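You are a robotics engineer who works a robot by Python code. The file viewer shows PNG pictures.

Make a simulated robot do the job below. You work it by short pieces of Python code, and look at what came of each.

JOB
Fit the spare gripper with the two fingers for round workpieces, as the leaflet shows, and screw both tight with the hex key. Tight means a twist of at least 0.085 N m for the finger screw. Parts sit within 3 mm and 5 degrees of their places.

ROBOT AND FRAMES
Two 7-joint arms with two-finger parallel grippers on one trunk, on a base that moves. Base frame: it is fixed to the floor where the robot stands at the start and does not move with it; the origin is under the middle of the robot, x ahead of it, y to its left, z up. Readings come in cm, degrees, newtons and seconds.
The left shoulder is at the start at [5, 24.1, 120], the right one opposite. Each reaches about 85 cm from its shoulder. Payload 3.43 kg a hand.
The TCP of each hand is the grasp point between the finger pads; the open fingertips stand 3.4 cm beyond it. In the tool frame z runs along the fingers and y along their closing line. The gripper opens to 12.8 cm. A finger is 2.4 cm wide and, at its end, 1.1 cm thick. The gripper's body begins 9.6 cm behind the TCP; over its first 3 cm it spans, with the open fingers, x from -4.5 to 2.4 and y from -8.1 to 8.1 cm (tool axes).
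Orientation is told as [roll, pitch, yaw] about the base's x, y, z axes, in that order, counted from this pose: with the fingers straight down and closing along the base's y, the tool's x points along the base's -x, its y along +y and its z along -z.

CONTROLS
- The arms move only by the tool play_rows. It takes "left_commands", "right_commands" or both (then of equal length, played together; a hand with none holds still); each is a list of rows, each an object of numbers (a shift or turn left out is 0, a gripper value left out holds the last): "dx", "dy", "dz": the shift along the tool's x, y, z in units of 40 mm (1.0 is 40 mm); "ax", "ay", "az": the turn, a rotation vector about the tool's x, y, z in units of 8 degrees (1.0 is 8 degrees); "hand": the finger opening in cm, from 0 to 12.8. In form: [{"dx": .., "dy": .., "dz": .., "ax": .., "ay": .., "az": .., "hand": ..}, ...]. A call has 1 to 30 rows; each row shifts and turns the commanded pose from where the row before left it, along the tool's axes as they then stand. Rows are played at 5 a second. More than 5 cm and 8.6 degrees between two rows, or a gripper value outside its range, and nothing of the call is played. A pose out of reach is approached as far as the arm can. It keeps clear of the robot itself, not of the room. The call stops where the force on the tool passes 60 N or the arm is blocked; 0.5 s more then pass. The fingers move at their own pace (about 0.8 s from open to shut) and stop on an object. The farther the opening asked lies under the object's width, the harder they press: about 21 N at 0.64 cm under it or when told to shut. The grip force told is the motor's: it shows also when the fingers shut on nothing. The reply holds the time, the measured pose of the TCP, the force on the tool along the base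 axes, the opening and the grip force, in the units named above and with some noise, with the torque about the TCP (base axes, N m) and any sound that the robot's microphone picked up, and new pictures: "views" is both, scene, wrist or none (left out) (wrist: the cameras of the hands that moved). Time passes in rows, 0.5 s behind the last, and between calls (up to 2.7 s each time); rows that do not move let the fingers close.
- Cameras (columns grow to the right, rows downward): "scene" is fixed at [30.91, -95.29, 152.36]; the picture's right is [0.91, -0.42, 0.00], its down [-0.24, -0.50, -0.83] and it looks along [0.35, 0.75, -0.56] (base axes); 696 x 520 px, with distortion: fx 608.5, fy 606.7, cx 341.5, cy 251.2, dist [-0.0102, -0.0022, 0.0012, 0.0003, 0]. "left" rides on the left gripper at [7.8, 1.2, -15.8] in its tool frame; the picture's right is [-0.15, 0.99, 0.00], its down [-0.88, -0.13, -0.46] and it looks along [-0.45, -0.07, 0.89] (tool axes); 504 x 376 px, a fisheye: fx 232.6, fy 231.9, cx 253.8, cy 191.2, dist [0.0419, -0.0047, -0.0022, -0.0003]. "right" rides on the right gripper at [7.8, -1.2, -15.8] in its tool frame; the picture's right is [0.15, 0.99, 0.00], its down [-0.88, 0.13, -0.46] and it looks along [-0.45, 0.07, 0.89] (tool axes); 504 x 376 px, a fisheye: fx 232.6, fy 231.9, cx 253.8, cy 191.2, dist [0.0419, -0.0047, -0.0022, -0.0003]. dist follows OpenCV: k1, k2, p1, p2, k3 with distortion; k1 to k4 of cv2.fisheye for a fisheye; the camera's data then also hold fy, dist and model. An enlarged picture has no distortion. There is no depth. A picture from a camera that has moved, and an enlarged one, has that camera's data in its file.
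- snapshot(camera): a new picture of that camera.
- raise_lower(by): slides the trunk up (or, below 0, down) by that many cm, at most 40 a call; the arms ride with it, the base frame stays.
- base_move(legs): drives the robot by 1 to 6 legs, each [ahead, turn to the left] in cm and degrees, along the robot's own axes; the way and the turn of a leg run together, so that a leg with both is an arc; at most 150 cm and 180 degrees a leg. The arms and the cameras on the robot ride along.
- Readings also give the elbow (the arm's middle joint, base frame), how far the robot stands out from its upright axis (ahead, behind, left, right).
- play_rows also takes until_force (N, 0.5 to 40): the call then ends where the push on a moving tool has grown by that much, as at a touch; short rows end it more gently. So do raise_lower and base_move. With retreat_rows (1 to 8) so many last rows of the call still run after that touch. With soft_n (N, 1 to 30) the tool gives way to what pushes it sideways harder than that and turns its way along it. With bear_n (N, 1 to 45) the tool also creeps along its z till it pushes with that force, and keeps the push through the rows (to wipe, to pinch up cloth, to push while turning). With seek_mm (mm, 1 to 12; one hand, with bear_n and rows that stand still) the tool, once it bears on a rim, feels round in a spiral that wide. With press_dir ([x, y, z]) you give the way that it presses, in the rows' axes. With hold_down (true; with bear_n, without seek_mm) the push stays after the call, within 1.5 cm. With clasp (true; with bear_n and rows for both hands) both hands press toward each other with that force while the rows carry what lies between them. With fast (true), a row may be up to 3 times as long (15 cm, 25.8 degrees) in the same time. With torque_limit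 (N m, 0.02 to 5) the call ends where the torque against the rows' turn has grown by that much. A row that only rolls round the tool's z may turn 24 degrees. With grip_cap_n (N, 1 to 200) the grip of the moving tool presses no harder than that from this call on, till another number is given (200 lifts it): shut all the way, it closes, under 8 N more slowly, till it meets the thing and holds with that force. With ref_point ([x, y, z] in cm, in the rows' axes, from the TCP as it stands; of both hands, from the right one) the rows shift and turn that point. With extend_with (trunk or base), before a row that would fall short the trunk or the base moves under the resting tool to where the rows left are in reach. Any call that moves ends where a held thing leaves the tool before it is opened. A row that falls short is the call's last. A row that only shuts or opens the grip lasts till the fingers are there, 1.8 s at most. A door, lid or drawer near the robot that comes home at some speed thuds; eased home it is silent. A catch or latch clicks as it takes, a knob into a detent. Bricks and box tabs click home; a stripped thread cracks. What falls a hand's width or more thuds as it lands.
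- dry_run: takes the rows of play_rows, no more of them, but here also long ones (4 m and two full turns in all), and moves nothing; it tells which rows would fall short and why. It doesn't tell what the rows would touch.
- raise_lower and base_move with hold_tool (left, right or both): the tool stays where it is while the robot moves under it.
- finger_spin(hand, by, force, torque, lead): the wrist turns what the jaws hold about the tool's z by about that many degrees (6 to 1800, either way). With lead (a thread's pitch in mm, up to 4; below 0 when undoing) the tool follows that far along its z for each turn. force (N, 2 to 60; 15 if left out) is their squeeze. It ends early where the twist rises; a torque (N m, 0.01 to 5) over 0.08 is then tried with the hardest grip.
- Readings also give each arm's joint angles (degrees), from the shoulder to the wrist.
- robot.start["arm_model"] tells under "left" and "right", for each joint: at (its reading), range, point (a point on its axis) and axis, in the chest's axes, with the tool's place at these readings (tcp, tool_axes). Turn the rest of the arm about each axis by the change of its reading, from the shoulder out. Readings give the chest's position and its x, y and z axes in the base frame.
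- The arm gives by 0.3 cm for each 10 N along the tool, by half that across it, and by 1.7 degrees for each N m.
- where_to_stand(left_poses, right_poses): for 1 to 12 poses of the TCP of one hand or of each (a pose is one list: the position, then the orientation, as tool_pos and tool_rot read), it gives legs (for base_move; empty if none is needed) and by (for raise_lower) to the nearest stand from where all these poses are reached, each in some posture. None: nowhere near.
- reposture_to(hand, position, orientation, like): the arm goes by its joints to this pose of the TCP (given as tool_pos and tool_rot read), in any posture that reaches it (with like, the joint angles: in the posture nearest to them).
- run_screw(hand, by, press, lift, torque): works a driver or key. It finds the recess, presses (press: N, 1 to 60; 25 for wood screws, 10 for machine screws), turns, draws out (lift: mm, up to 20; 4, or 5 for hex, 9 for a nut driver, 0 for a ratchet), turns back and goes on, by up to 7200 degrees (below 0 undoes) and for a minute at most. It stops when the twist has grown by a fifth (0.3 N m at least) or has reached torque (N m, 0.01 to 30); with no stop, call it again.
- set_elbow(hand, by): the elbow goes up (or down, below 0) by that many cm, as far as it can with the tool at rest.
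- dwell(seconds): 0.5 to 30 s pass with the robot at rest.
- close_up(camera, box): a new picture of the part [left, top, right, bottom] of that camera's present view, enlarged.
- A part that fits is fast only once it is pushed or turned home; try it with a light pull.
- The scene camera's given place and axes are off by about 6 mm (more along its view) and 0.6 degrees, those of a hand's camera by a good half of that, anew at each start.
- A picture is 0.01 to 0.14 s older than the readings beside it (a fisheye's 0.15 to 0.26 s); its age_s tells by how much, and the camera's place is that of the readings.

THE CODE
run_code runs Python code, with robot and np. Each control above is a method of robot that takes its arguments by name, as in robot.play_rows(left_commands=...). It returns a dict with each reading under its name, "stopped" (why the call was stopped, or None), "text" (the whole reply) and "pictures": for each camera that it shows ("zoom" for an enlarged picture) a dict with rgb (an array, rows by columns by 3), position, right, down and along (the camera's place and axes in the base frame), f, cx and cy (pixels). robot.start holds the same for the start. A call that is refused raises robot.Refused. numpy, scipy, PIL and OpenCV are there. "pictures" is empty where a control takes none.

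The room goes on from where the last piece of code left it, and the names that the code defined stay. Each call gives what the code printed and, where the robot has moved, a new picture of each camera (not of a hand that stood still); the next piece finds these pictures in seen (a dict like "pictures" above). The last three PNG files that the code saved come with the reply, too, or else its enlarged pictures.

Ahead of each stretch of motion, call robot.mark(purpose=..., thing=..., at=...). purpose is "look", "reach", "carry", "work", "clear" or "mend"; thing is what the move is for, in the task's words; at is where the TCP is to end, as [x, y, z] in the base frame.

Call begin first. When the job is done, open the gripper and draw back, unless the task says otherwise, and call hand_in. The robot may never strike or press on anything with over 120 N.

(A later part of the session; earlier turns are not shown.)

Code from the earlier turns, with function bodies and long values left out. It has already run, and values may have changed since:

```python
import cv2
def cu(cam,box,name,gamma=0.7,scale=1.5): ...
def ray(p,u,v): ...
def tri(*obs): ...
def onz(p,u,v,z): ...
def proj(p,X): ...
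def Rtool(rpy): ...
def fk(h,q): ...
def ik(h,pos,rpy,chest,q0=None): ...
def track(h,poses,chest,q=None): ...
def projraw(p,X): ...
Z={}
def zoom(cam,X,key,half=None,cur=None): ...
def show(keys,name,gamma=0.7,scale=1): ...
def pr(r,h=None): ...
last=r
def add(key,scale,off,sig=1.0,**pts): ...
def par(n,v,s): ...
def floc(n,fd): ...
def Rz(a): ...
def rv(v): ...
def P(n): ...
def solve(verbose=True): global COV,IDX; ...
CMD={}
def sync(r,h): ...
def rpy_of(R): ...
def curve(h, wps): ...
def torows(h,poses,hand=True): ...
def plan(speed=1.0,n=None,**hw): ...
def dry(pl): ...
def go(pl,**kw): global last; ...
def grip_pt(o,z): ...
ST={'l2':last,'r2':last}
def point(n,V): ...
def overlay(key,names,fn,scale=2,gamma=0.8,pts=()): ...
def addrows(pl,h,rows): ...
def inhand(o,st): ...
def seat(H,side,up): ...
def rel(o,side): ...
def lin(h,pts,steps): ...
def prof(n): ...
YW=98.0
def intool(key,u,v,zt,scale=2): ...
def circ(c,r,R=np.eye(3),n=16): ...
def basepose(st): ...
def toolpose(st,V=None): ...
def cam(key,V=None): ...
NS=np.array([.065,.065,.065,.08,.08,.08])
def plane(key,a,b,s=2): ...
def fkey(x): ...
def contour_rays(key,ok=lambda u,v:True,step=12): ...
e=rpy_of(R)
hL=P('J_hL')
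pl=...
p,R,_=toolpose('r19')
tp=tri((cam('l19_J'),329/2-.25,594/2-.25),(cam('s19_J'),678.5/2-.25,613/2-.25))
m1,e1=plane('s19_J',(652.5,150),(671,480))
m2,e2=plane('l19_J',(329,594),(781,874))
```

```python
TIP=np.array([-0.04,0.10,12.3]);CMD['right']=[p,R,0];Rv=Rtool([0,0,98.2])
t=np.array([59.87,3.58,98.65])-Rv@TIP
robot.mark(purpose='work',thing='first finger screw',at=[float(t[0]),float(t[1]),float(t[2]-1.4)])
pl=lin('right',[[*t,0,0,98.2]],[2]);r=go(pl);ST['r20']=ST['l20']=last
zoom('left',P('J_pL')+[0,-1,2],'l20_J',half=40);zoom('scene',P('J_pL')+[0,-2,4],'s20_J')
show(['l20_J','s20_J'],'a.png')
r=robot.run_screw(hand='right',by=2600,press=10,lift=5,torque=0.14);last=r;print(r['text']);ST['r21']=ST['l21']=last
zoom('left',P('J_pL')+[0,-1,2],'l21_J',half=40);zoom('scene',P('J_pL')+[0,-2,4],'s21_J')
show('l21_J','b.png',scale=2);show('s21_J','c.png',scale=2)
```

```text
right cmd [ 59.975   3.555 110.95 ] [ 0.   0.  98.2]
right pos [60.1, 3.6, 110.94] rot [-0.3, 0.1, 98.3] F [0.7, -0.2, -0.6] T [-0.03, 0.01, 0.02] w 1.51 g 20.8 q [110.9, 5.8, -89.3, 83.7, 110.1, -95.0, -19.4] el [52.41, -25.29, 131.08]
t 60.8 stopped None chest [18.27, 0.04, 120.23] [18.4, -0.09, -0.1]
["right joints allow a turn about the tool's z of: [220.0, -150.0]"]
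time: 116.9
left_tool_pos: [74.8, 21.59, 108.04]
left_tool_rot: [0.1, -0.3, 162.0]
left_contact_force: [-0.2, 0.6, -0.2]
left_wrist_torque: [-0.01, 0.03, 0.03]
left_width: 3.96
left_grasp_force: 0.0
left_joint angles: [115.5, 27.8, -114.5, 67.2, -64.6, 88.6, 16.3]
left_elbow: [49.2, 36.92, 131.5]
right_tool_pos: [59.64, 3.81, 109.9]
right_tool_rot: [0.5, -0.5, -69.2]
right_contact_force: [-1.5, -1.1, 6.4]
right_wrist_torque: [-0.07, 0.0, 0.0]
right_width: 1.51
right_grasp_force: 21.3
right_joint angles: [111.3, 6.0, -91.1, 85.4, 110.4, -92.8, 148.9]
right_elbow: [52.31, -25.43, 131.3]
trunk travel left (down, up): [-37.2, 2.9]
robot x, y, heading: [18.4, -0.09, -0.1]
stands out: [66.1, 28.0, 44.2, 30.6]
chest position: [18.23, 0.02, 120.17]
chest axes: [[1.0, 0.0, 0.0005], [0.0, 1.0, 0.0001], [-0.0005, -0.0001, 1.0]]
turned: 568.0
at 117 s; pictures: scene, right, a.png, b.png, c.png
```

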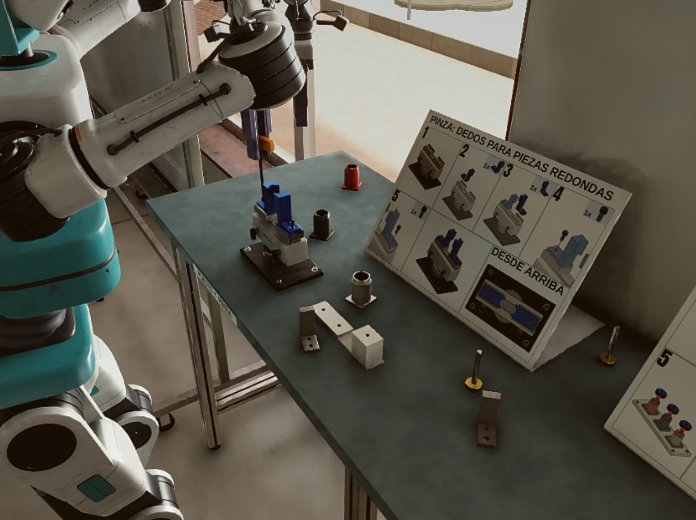

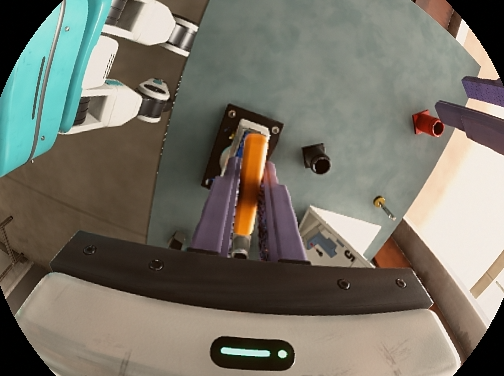

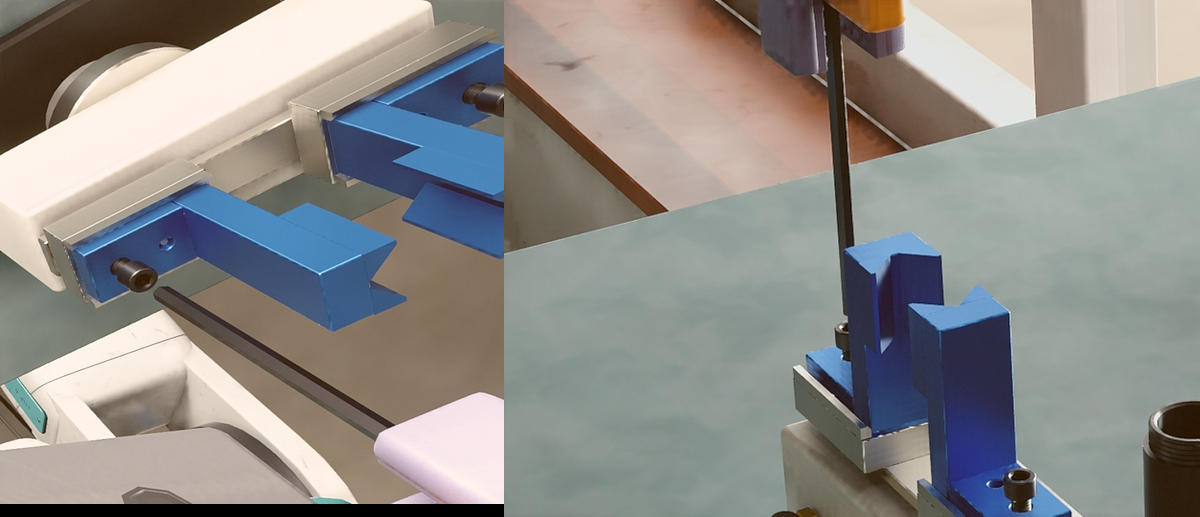

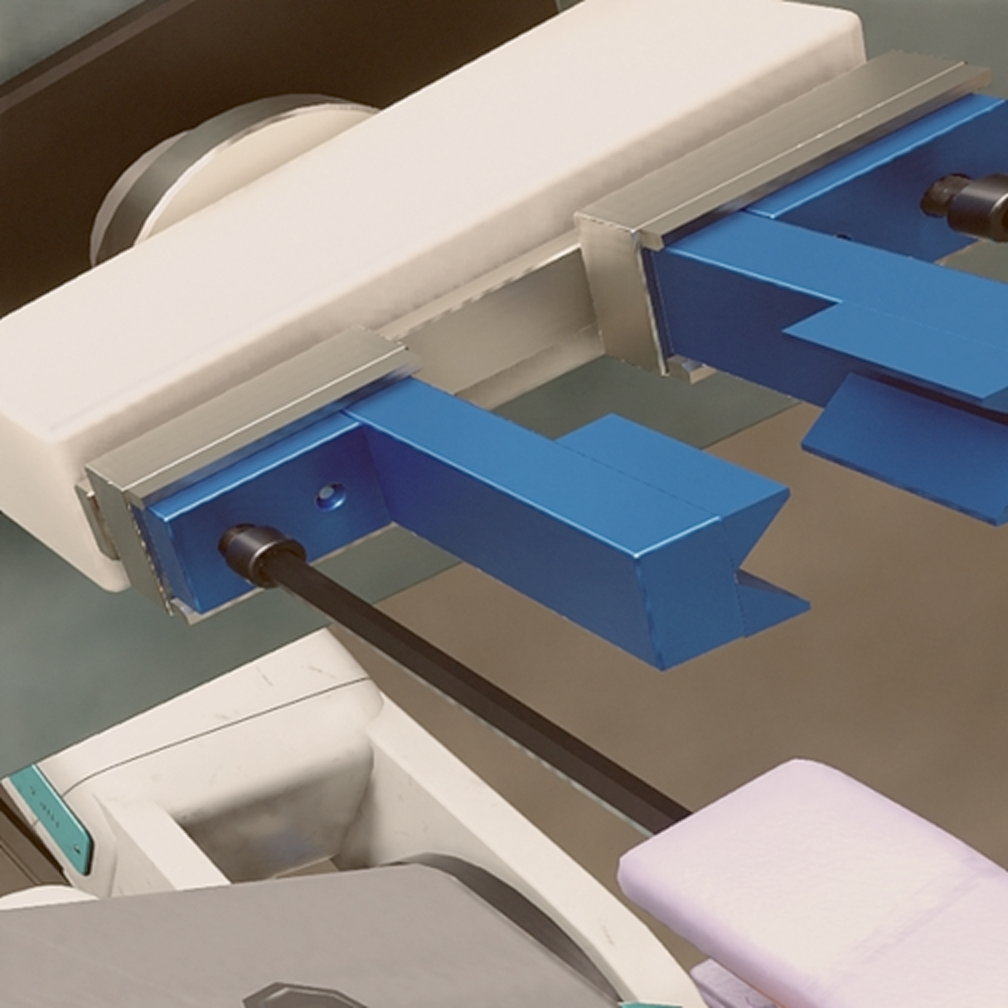

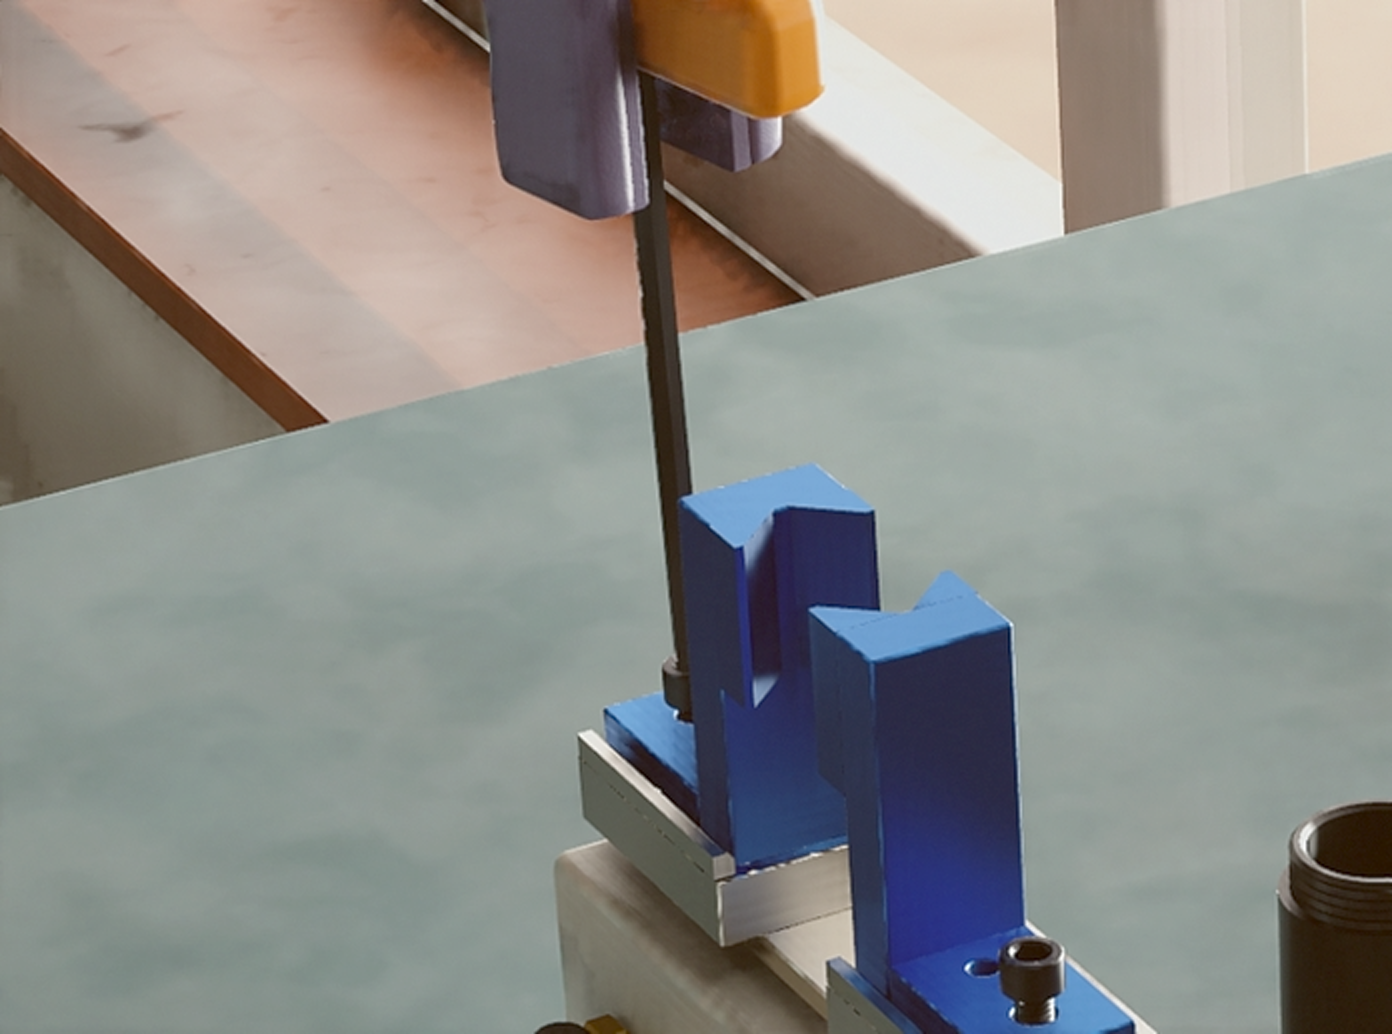

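```python
def upright(st):
    p,R,_=toolpose(st);CMD['right']=[p,R,0];y=rpy_of(R)[2];T=np.array([0,0,12.3])
    t=p+R@T-Rtool([0,0,y])@T;print('tip',p+R@T,'rot',rpy_of(R))
    return go(lin('right',[[*t,0,0,y]],[2]))
r=upright('r21')
r=robot.run_screw(hand='right',by=2000,press=10,lift=5,torque=0.14);last=r;pr(r,'right');print(r['text'].split('chest axes')[1]);ST['r22']=ST['l22']=last
zoom('left',P('J_pL')+[0,-1,2],'l22_J',half=40);zoom('scene',P('J_pL')+[0,-2,4],'s22_J')
show('l22_J','b.png',scale=2);show('s22_J','c.png',scale=2)
```

```text
Traceback (most recent call last):
  File "code58", line 6, in <module>
    r=upright('r21')
  File "code58", line 3, in upright
    p,R,_=toolpose(st);CMD['right']=[p,R,0];y=rpy_of(R)[2];T=np.array([0,0,12.3])
          ~~~~~~~~^^^^
  File "code42", line 13, in toolpose
    p,R,w=basepose(st)
          ~~~~~~~~^^^^
  File "code42", line 7, in basepose
    pz=[v for k,v in Z.items() if k.split('_')[0]==st][0];C=np.array([pz['right'],pz['down'],pz['along']]).T
       ~~~~~~~~~~~~~~~~~~~~~~~~~~~~~~~~~~~~~~~~~~~~~~~^^^
IndexError: list index out of range
at 117 s; pictures: none, as the robot has not moved
```

```python
zoom('right',hL+[0,0,14],'r21_h',half=75)
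r=upright('r21')
r=robot.run_screw(hand='right',by=2000,press=10,lift=5,torque=0.14);last=r;pr(r,'right');print(r['text'].split('chest axes')[1]);ST['r22']=ST['l22']=last
zoom('left',P('J_pL')+[0,-1,2],'l22_J',half=40);zoom('scene',P('J_pL')+[0,-2,4],'s22_J');zoom('right',hL+[0,0,14],'r22_h',half=75)
show('l22_J','b.png',scale=2);show('s22_J','c.png',scale=2)
```

```text
tip [59.83   3.665 97.619] rot [  0.526  -0.476 -69.159]
right cmd [ 59.83    3.665 109.919] [  0.      0.    -69.159]
right pos [59.84, 3.75, 109.99] rot [-0.2, 0.4, -69.1] F [1.0, -0.4, 7.9] T [-0.08, -0.02, -0.01] w 1.51 g 21.1 q [107.3, 6.2, -86.8, 84.6, 107.2, -96.3, 148.9] el [52.61, -25.54, 129.51]
t 117.5 stopped None chest [18.28, 0.06, 120.12] [18.4, -0.09, -0.1]
["right joints allow a turn about the tool's z of: [50.0, -320.0]"]
right pos [59.79, 3.59, 109.81] rot [0.5, 0.0, -70.9] F [-0.1, -0.3, 6.6] T [-0.06, 0.04, -0.01] w 1.49 g 20.8 q [106.7, 6.1, -85.8, 85.4, 105.8, -96.8, 151.8] el [53.0, -25.5, 129.13]
t 175.2 stopped None chest [18.35, 0.03, 120.05] [18.4, -0.09, -0.1]
: [[1.0, 0.0, 0.0004], [0.0, 1.0, 0.0001], [-0.0004, -0.0001, 1.0]]
turned: 647.0
at 175 s; pictures: scene, b.png, c.png
```

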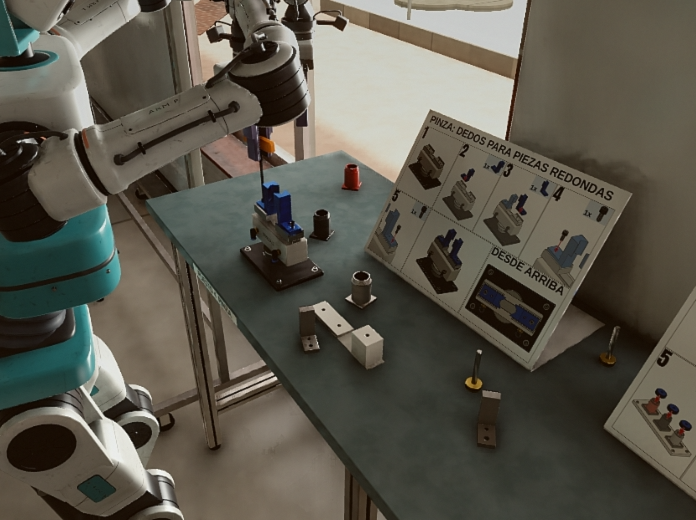

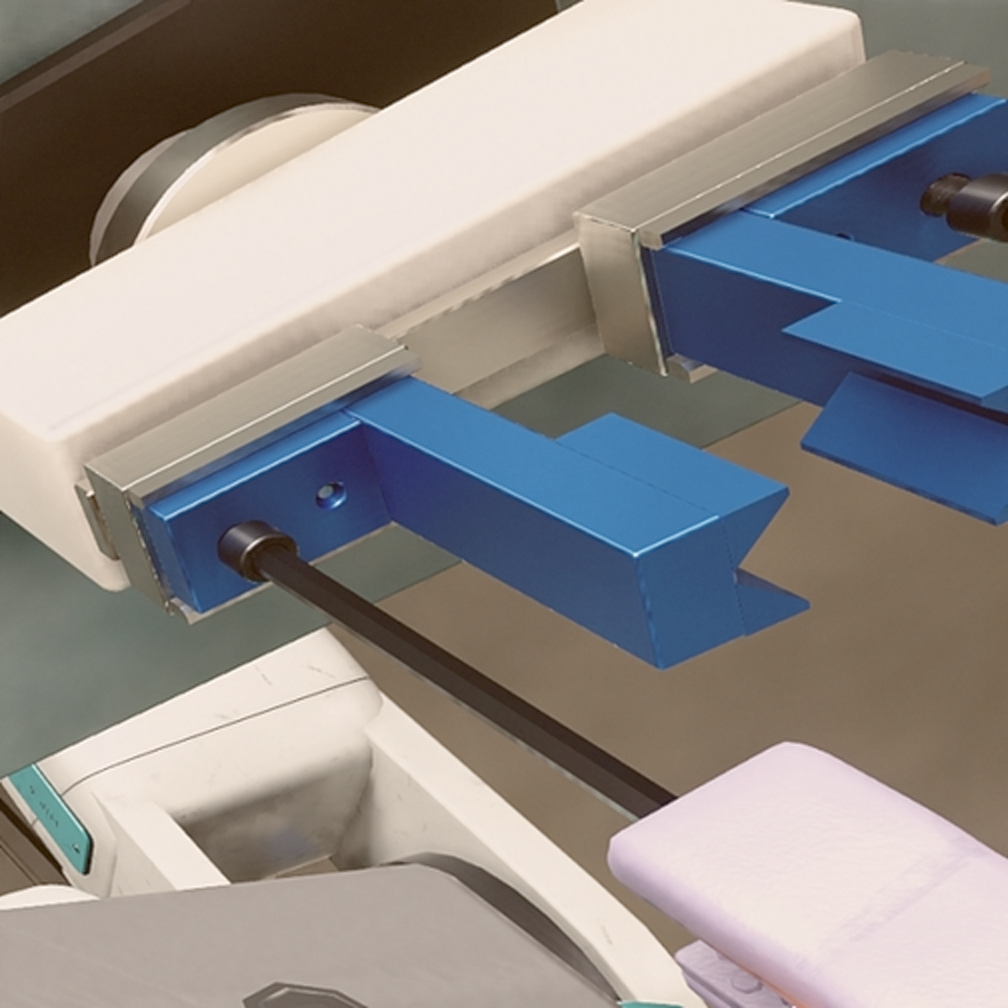

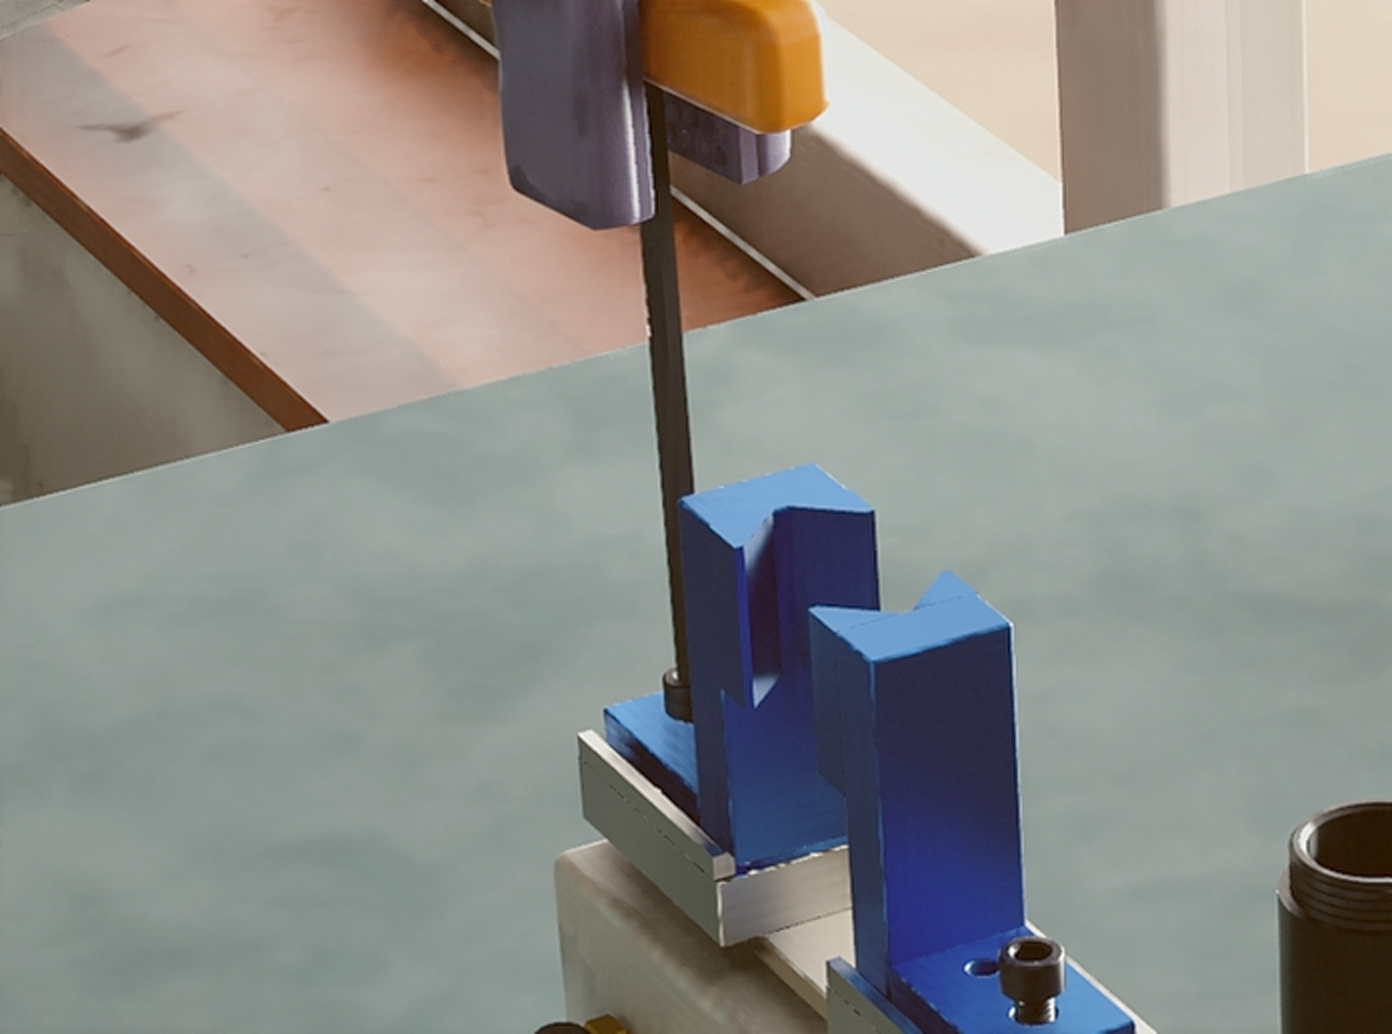

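```python
r=robot.run_screw(hand='right',by=1200,press=10,lift=5,torque=0.14);last=r;pr(r,'right');print(r['text'].split('chest axes')[1]);ST['r23']=ST['l23']=last
zoom('left',P('J_pL')+[0,-1,2],'l23_J',half=40);zoom('scene',P('J_pL')+[0,-2,4],'s23_J');zoom('right',hL+[0,0,14],'r23_h',half=75)
show('l23_J','b.png',scale=2);show('s23_J','c.png',scale=2)
```

```text
right pos [59.94, 3.61, 109.62] rot [0.2, 0.2, -9.9] F [-0.7, 0.0, -0.2] T [0.02, 0.05, 0.0] w 1.5 g 20.8 q [105.0, 6.0, -83.9, 84.9, 104.4, -98.5, 90.7] el [53.13, -25.39, 128.46]
t 207.2 stopped the twist has grown chest [18.41, 0.0, 119.95] [18.4, -0.09, -0.1]
: [[1.0, 0.0, 0.0001], [0.0, 1.0, 0.0001], [-0.0001, -0.0001, 1.0]]
turned: 477.0
stopped: the twist has grown
at 207 s; pictures: scene, right, b.png, c.png
```

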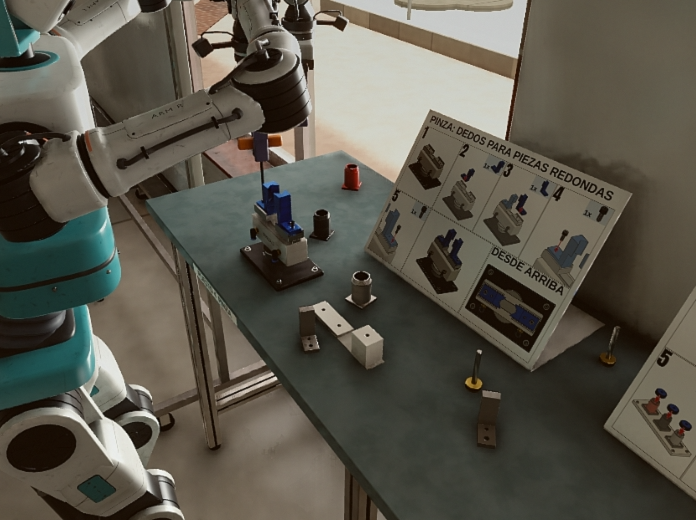

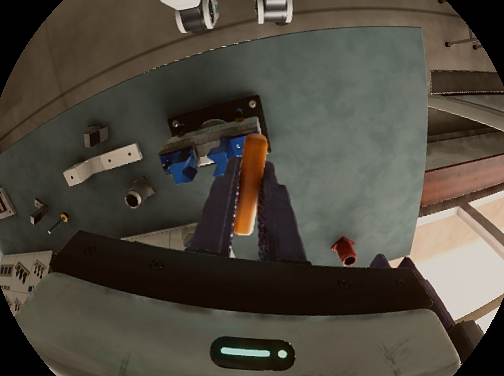

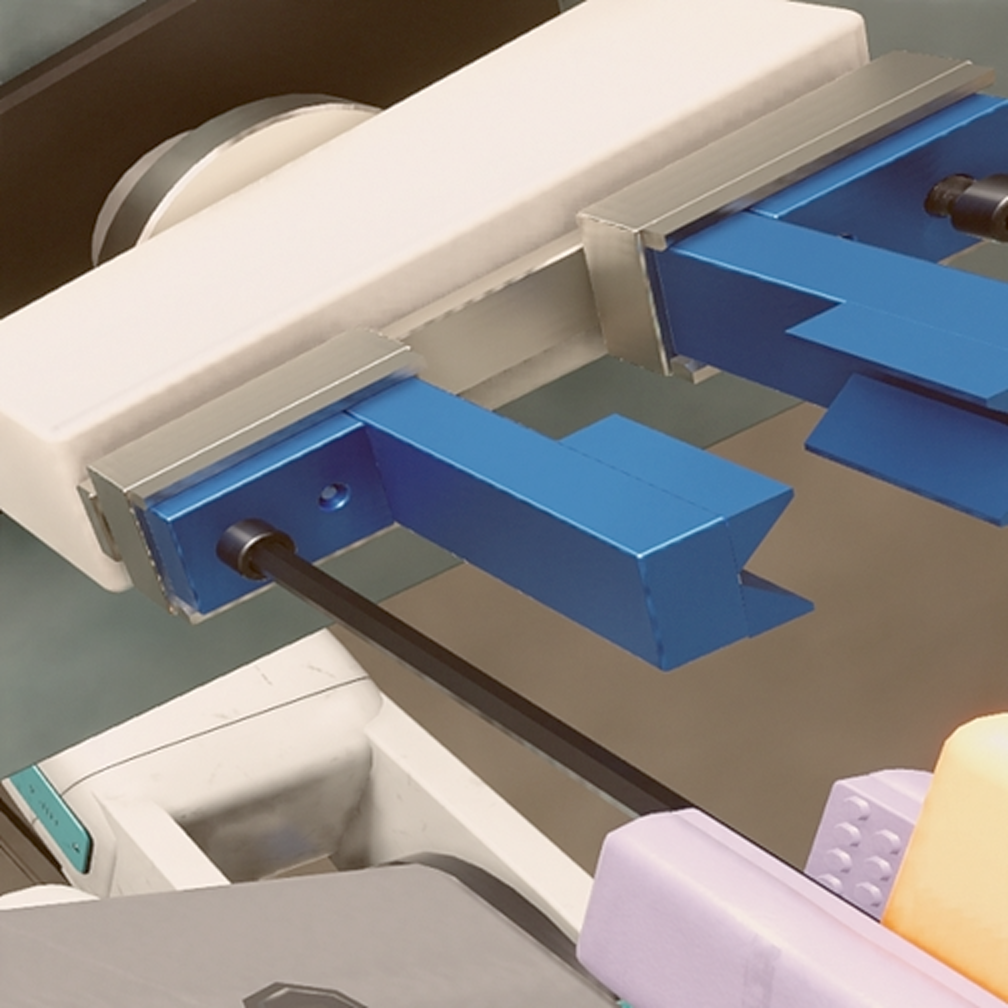

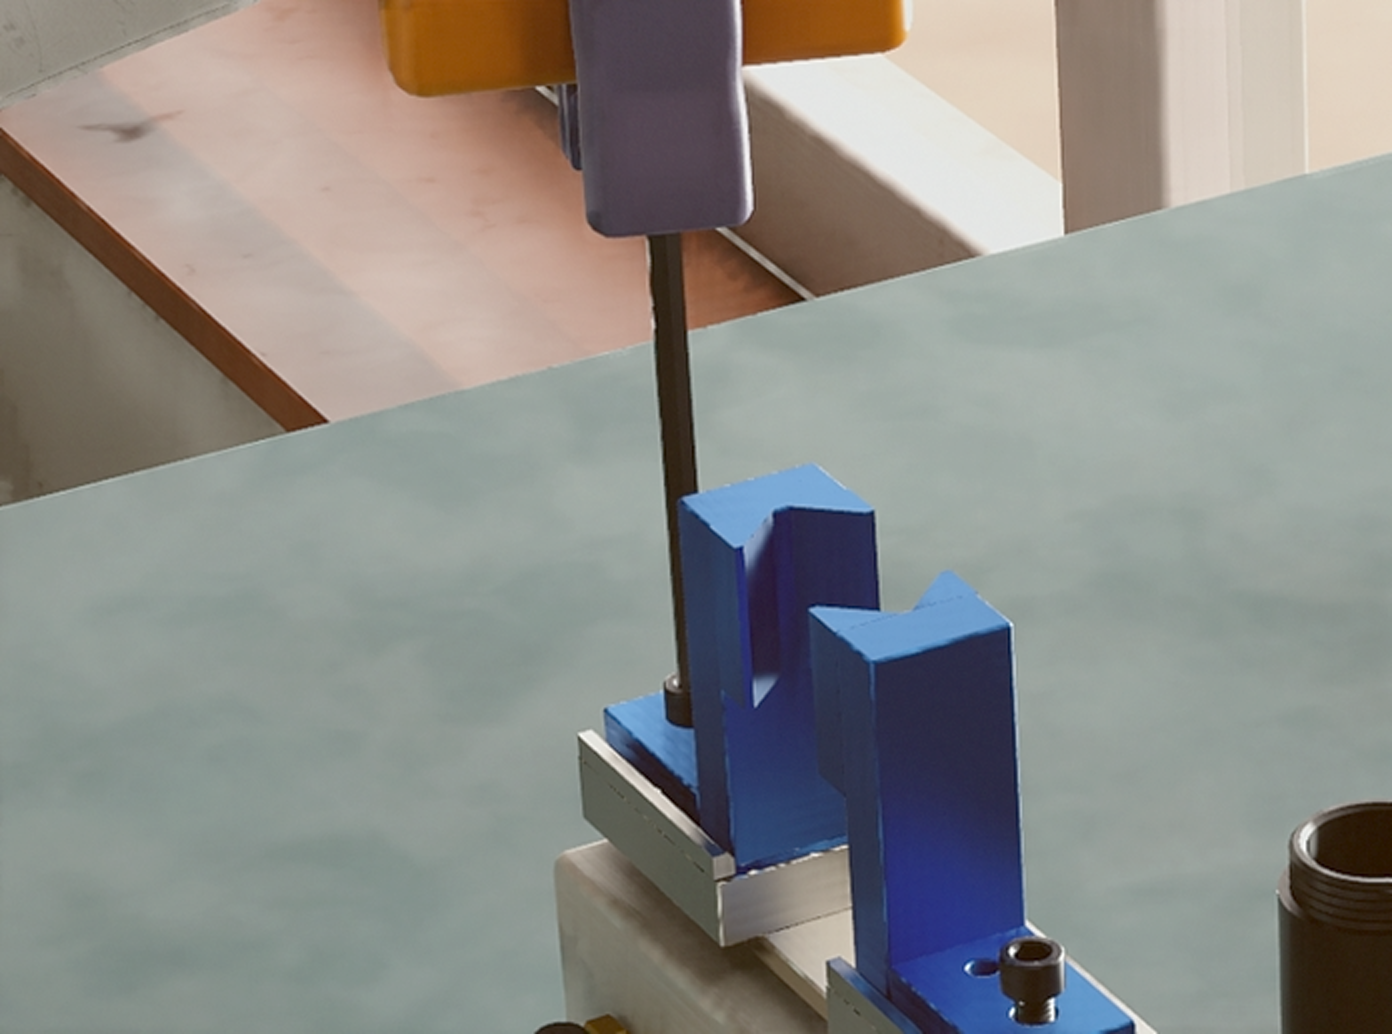

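```python
r=robot.play_rows(right_commands=[{'az':0.1} for i in range(16)],torque_limit=0.12);last=r;pr(r,'right');print(r['text'].split('chest axes')[1])
ST['r24']=ST['l24']=last;zoom('right',hL+[0,0,14],'r24_h',half=75)
show(['r19_h','r23_h','r24_h'],'a.png')
```

```text
right pos [59.93, 3.63, 109.63] rot [0.1, 0.1, -18.4] F [-0.7, 0.3, 0.0] T [-0.02, 0.01, 0.12] w 1.5 g 21.2 q [105.3, 5.9, -84.3, 84.8, 104.7, -98.3, 99.2] el [53.01, -25.3, 128.58]
t 210.3 stopped stopped in row 13 (right hand): the torque grew by the amount asked; the commanded pose is now the measured one chest [18.42, 0.0, 119.97] [18.4, -0.09, -0.1]
: [[1.0, 0.0, 0.0], [0.0, 1.0, -0.0001], [0.0, 0.0001, 1.0]]
stopped in row 13 (right hand): the torque grew by the amount asked; the commanded pose is now the measured one
at 210 s; pictures: scene, right, a.png
```

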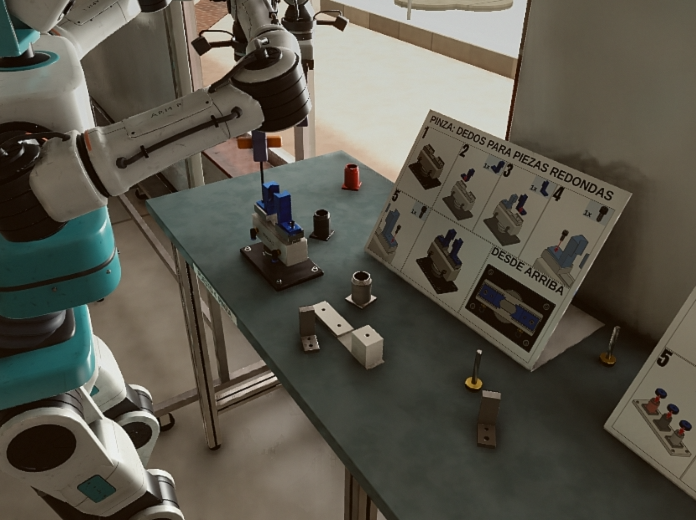

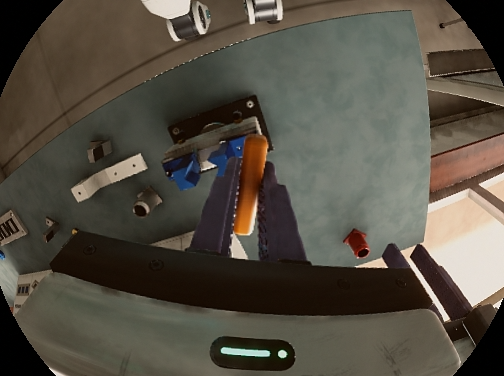

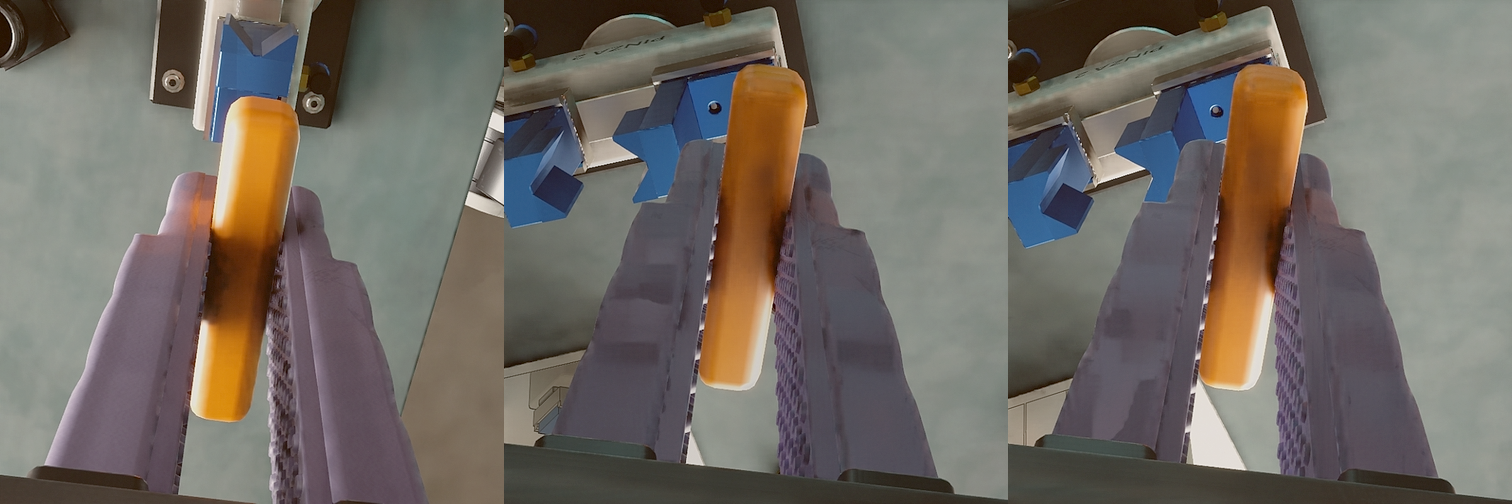

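```python
r=robot.dwell(seconds=0.6);pr(r,'right');print(r['text'].split('chest axes')[1])
if r['right_wrist_torque'][2]>0.09:
    p,R,_=toolpose('r24');CMD['right']=[p,R,0];e=rpy_of(R);sR=P('P_sR')
    TIP=np.array([-0.03,0.05,12.3]);t=np.array([sR[0]+0.01,sR[1]+0.02,98.8])-Rtool([0,0,98])@TIP
    pl0=lin('right',[[*p,e[0],e[1],e[2]+4]],[1]);CMD['right']=pl0['right'][1]
    pl=plan(speed=1,right=[[*(p+[0,0,1.7]),e[0],e[1],e[2]+4],[60.2,2.4,116,0,0,15],[61.3,-6.6,116,0,0,68],[t[0],t[1],t[2]+1.2,0,0,94],[*t,0,0,98]])
    addrows(pl,'right',[{}]);pl['right'][0].insert(0,pl0['right'][0][0]);print(pl['right'][2])
    robot.mark(purpose='carry',thing='hex key',at=[float(v) for v in t])
    r=go(pl);ST['r25']=ST['l25']=last
    zoom('right',sR+[0,-1,0],'r25_key',half=50);zoom('left',P('J_pL')+[0,-4,2],'l25_J',half=45);zoom('scene',P('J_pL')+[0,-4,4],'s25_J')
    overlay('r25_key',['P_bbr','P_bfr','M_em','M_ep'],'a.png');show('l25_J','b.png',scale=2);show('s25_J','c.png',scale=2)
```

```text
right pos [59.92, 3.64, 109.63] rot [0.1, 0.1, -18.4] F [-0.1, -0.5, -0.3] T [-0.03, -0.02, 0.06] w 1.5 g 21.4 q [105.3, 5.8, -84.3, 84.8, 104.7, -98.3, 99.2] el [53.01, -25.3, 128.58]
t 210.9 stopped None chest [18.42, 0.0, 119.97] [18.4, -0.09, -0.1]
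: [[1.0, 0.0, 0.0], [0.0, 1.0, 0.0], [0.0, 0.0, 1.0]]
at 211 s; pictures: scene
```

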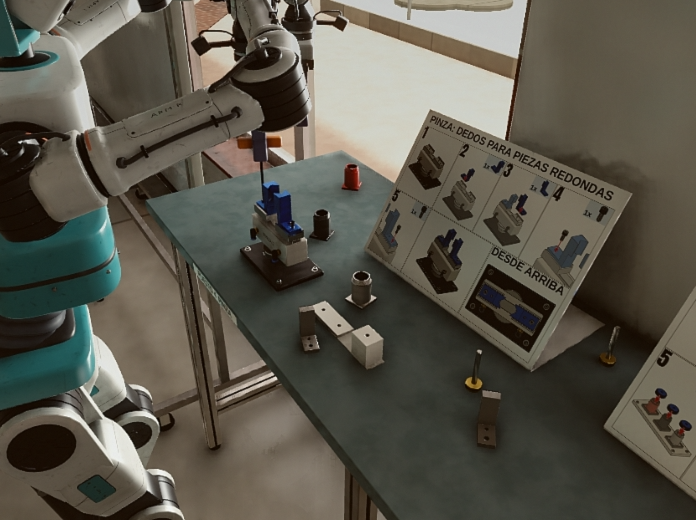

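```python
r=robot.play_rows(right_commands=[{'az':0.12} for i in range(20)],torque_limit=0.11);last=r;pr(r,'right');print(r['text'].split('chest axes')[1])
ST['r26']=ST['l26']=last;zoom('right',hL+[0,0,14],'r26_h',half=75)
def handle_angle(key):
    im=Z[key]['rgb'].astype(float);m=((im[...,0]-im[...,2])/(im[...,0]+im[...,2]+10)>0.2)&(im[...,0]>30)
    m=cv2.morphologyEx(m.astype(np.uint8),cv2.MORPH_OPEN,np.ones((5,5)));n,lab,stt,_=cv2.connectedComponentsWithStats(m);m=lab==1+np.argmax(stt[1:,4])
    ys=np.where(m.any(1))[0];ys=ys[35:-25];pts=np.array([intool(key,np.where(m[y])[0][0],y,0,scale=1) for y in ys])
    return np.degrees(np.arctan(np.polyfit(pts[:,0],pts[:,1],1)[0]))
print([handle_angle(k) for k in ('r23_h','r24_h','r26_h')])
show(['r23_h','r24_h','r26_h'],'a.png')
```

```text
right pos [59.92, 3.65, 109.63] rot [0.0, 0.0, -19.4] F [-0.5, -0.1, -0.6] T [0.0, -0.01, 0.06] w 1.5 g 20.9 q [105.3, 5.8, -84.3, 84.8, 104.7, -98.3, 100.1] el [53.01, -25.3, 128.58]
t 211.7 stopped stopped in row 3 (right hand): the torque grew by the amount asked; the commanded pose is now the measured one chest [18.42, 0.0, 119.97] [18.4, -0.09, -0.1]
: [[1.0, 0.0, 0.0], [0.0, 1.0, 0.0], [0.0, 0.0, 1.0]]
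stopped in row 3 (right hand): the torque grew by the amount asked; the commanded pose is now the measured one
[np.float64(1.8341631560852139), np.float64(2.7745955071845416), np.float64(2.7998370964522077)]
at 212 s; pictures: scene, a.png
```

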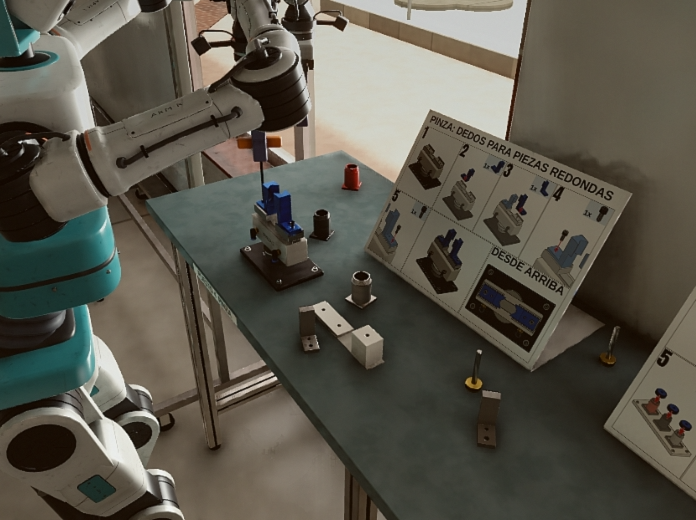

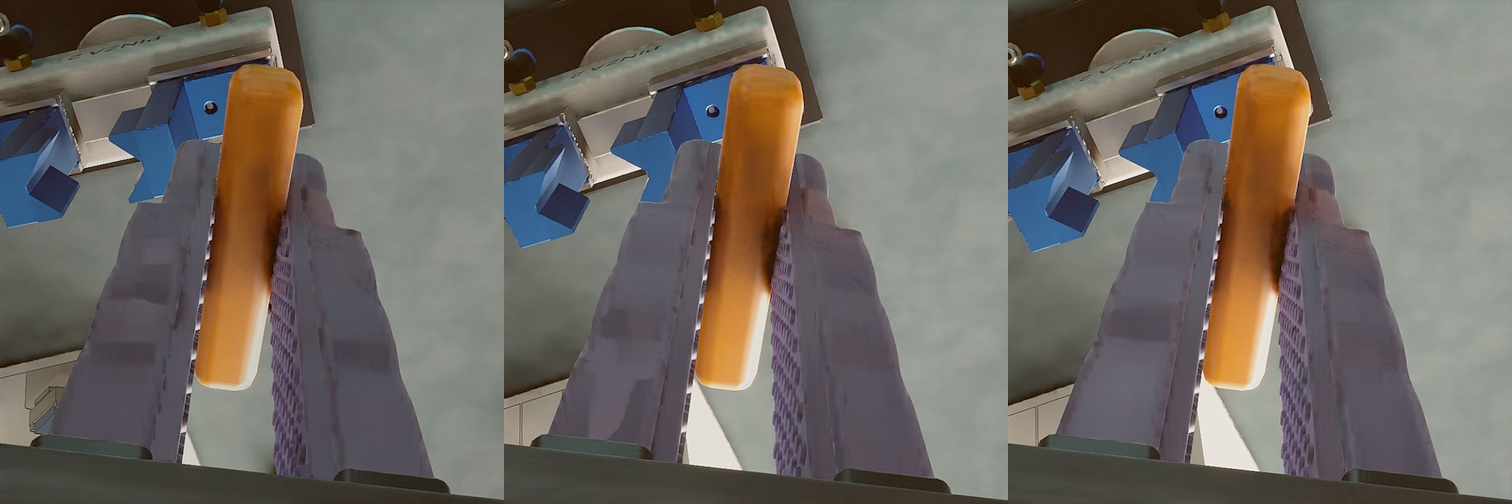

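```python
p,R,_=toolpose('r26');CMD['right']=[p,R,0];e=rpy_of(R);sR=P('P_sR')
TIP=np.array([-0.03,0.05,12.3]);t=np.array([sR[0]+0.01,sR[1]+0.02,98.8])-Rtool([0,0,98])@TIP
pl0=lin('right',[[*p,e[0],e[1],e[2]+3.5]],[1]);CMD['right']=pl0['right'][1]
pl=plan(speed=1,right=[[*(p+[0,0,1.9]),e[0],e[1],e[2]+3.5],[60.2,2.6,116,0,0,15],[61.3,-6.6,116,0,0,68],[t[0],t[1],t[2]+1.2,0,0,94],[*t,0,0,98]])
addrows(pl,'right',[{}]);pl['right'][0].insert(0,pl0['right'][0][0]);print(pl['right'][2])
robot.mark(purpose='carry',thing='hex key',at=[float(v) for v in t])
r=go(pl);ST['r25']=ST['l25']=last
zoom('right',sR+[0,-1,0],'r25_key',half=50);zoom('left',P('J_pL')+[0,-4,2],'l25_J',half=45);zoom('scene',P('J_pL')+[0,-4,4],'s25_J')
overlay('r25_key',['P_bbr','P_bfr','M_em','M_ep'],'a.png');show('l25_J','b.png',scale=2);show('s25_J','c.png',scale=2)
```

```text
[[ 59.896   3.687 111.095   0.002  -0.054 -15.799   0.   ]
 [ 59.931   3.575 113.538   0.002  -0.043 -11.635   0.   ]
 [ 59.999   3.353 114.778   0.001  -0.027  -4.127   0.   ]
 [ 60.071   3.102 115.506   0.001  -0.012   3.38    0.   ]
 [ 60.15    2.803 115.923   0.     -0.002  10.888   0.   ]
 [ 60.249   2.338 116.      0.      0.     18.396   0.   ]
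 [ 60.389   1.309 116.      0.      0.     25.903   0.   ]
 [ 60.56   -0.163 116.      0.      0.     33.411   0.   ]
 [ 60.746  -1.865 116.      0.      0.     40.918   0.   ]
 [ 60.931  -3.584 116.      0.      0.     48.426   0.   ]
 [ 61.1    -5.106 116.      0.      0.     55.934   0.   ]
 [ 61.238  -6.217 116.      0.      0.     63.441   0.   ]
 [ 61.334  -6.762 115.931   0.      0.     70.949   0.   ]
 [ 61.42   -7.138 115.218   0.      0.     78.457   0.   ]
 [ 61.488  -7.416 113.953   0.      0.     85.964   0.   ]
 [ 61.515  -7.52  112.837   0.      0.     91.458   0.   ]
 [ 61.518  -7.533 112.017   0.      0.     95.13    0.   ]
 [ 61.518  -7.533 111.358   0.      0.     97.211   0.   ]
 [ 61.518  -7.533 111.1     0.      0.     98.      0.   ]]
right cmd [ 61.518  -7.533 111.1  ] [ 0.  0. 98.]
right pos [61.49, -7.67, 111.16] rot [0.1, 0.0, 98.5] F [0.2, -0.2, -0.3] T [-0.01, 0.02, 0.01] w 1.5 g 20.7 q [106.9, 24.3, -84.7, 95.0, 106.7, -100.6, -25.5] el [51.31, -35.09, 128.77]
t 216.2 stopped None chest [18.43, 0.0, 119.95] [18.4, -0.09, -0.1]
["right joints allow a turn about the tool's z of: [230.0, -150.0]"]
P_bbr [253.5 362.4]
P_bfr [681.5 429.7]
M_em [549.3 539.1]
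M_ep [376.4 512.9]
at 216 s; pictures: scene, right, a.png, b.png, c.png
```

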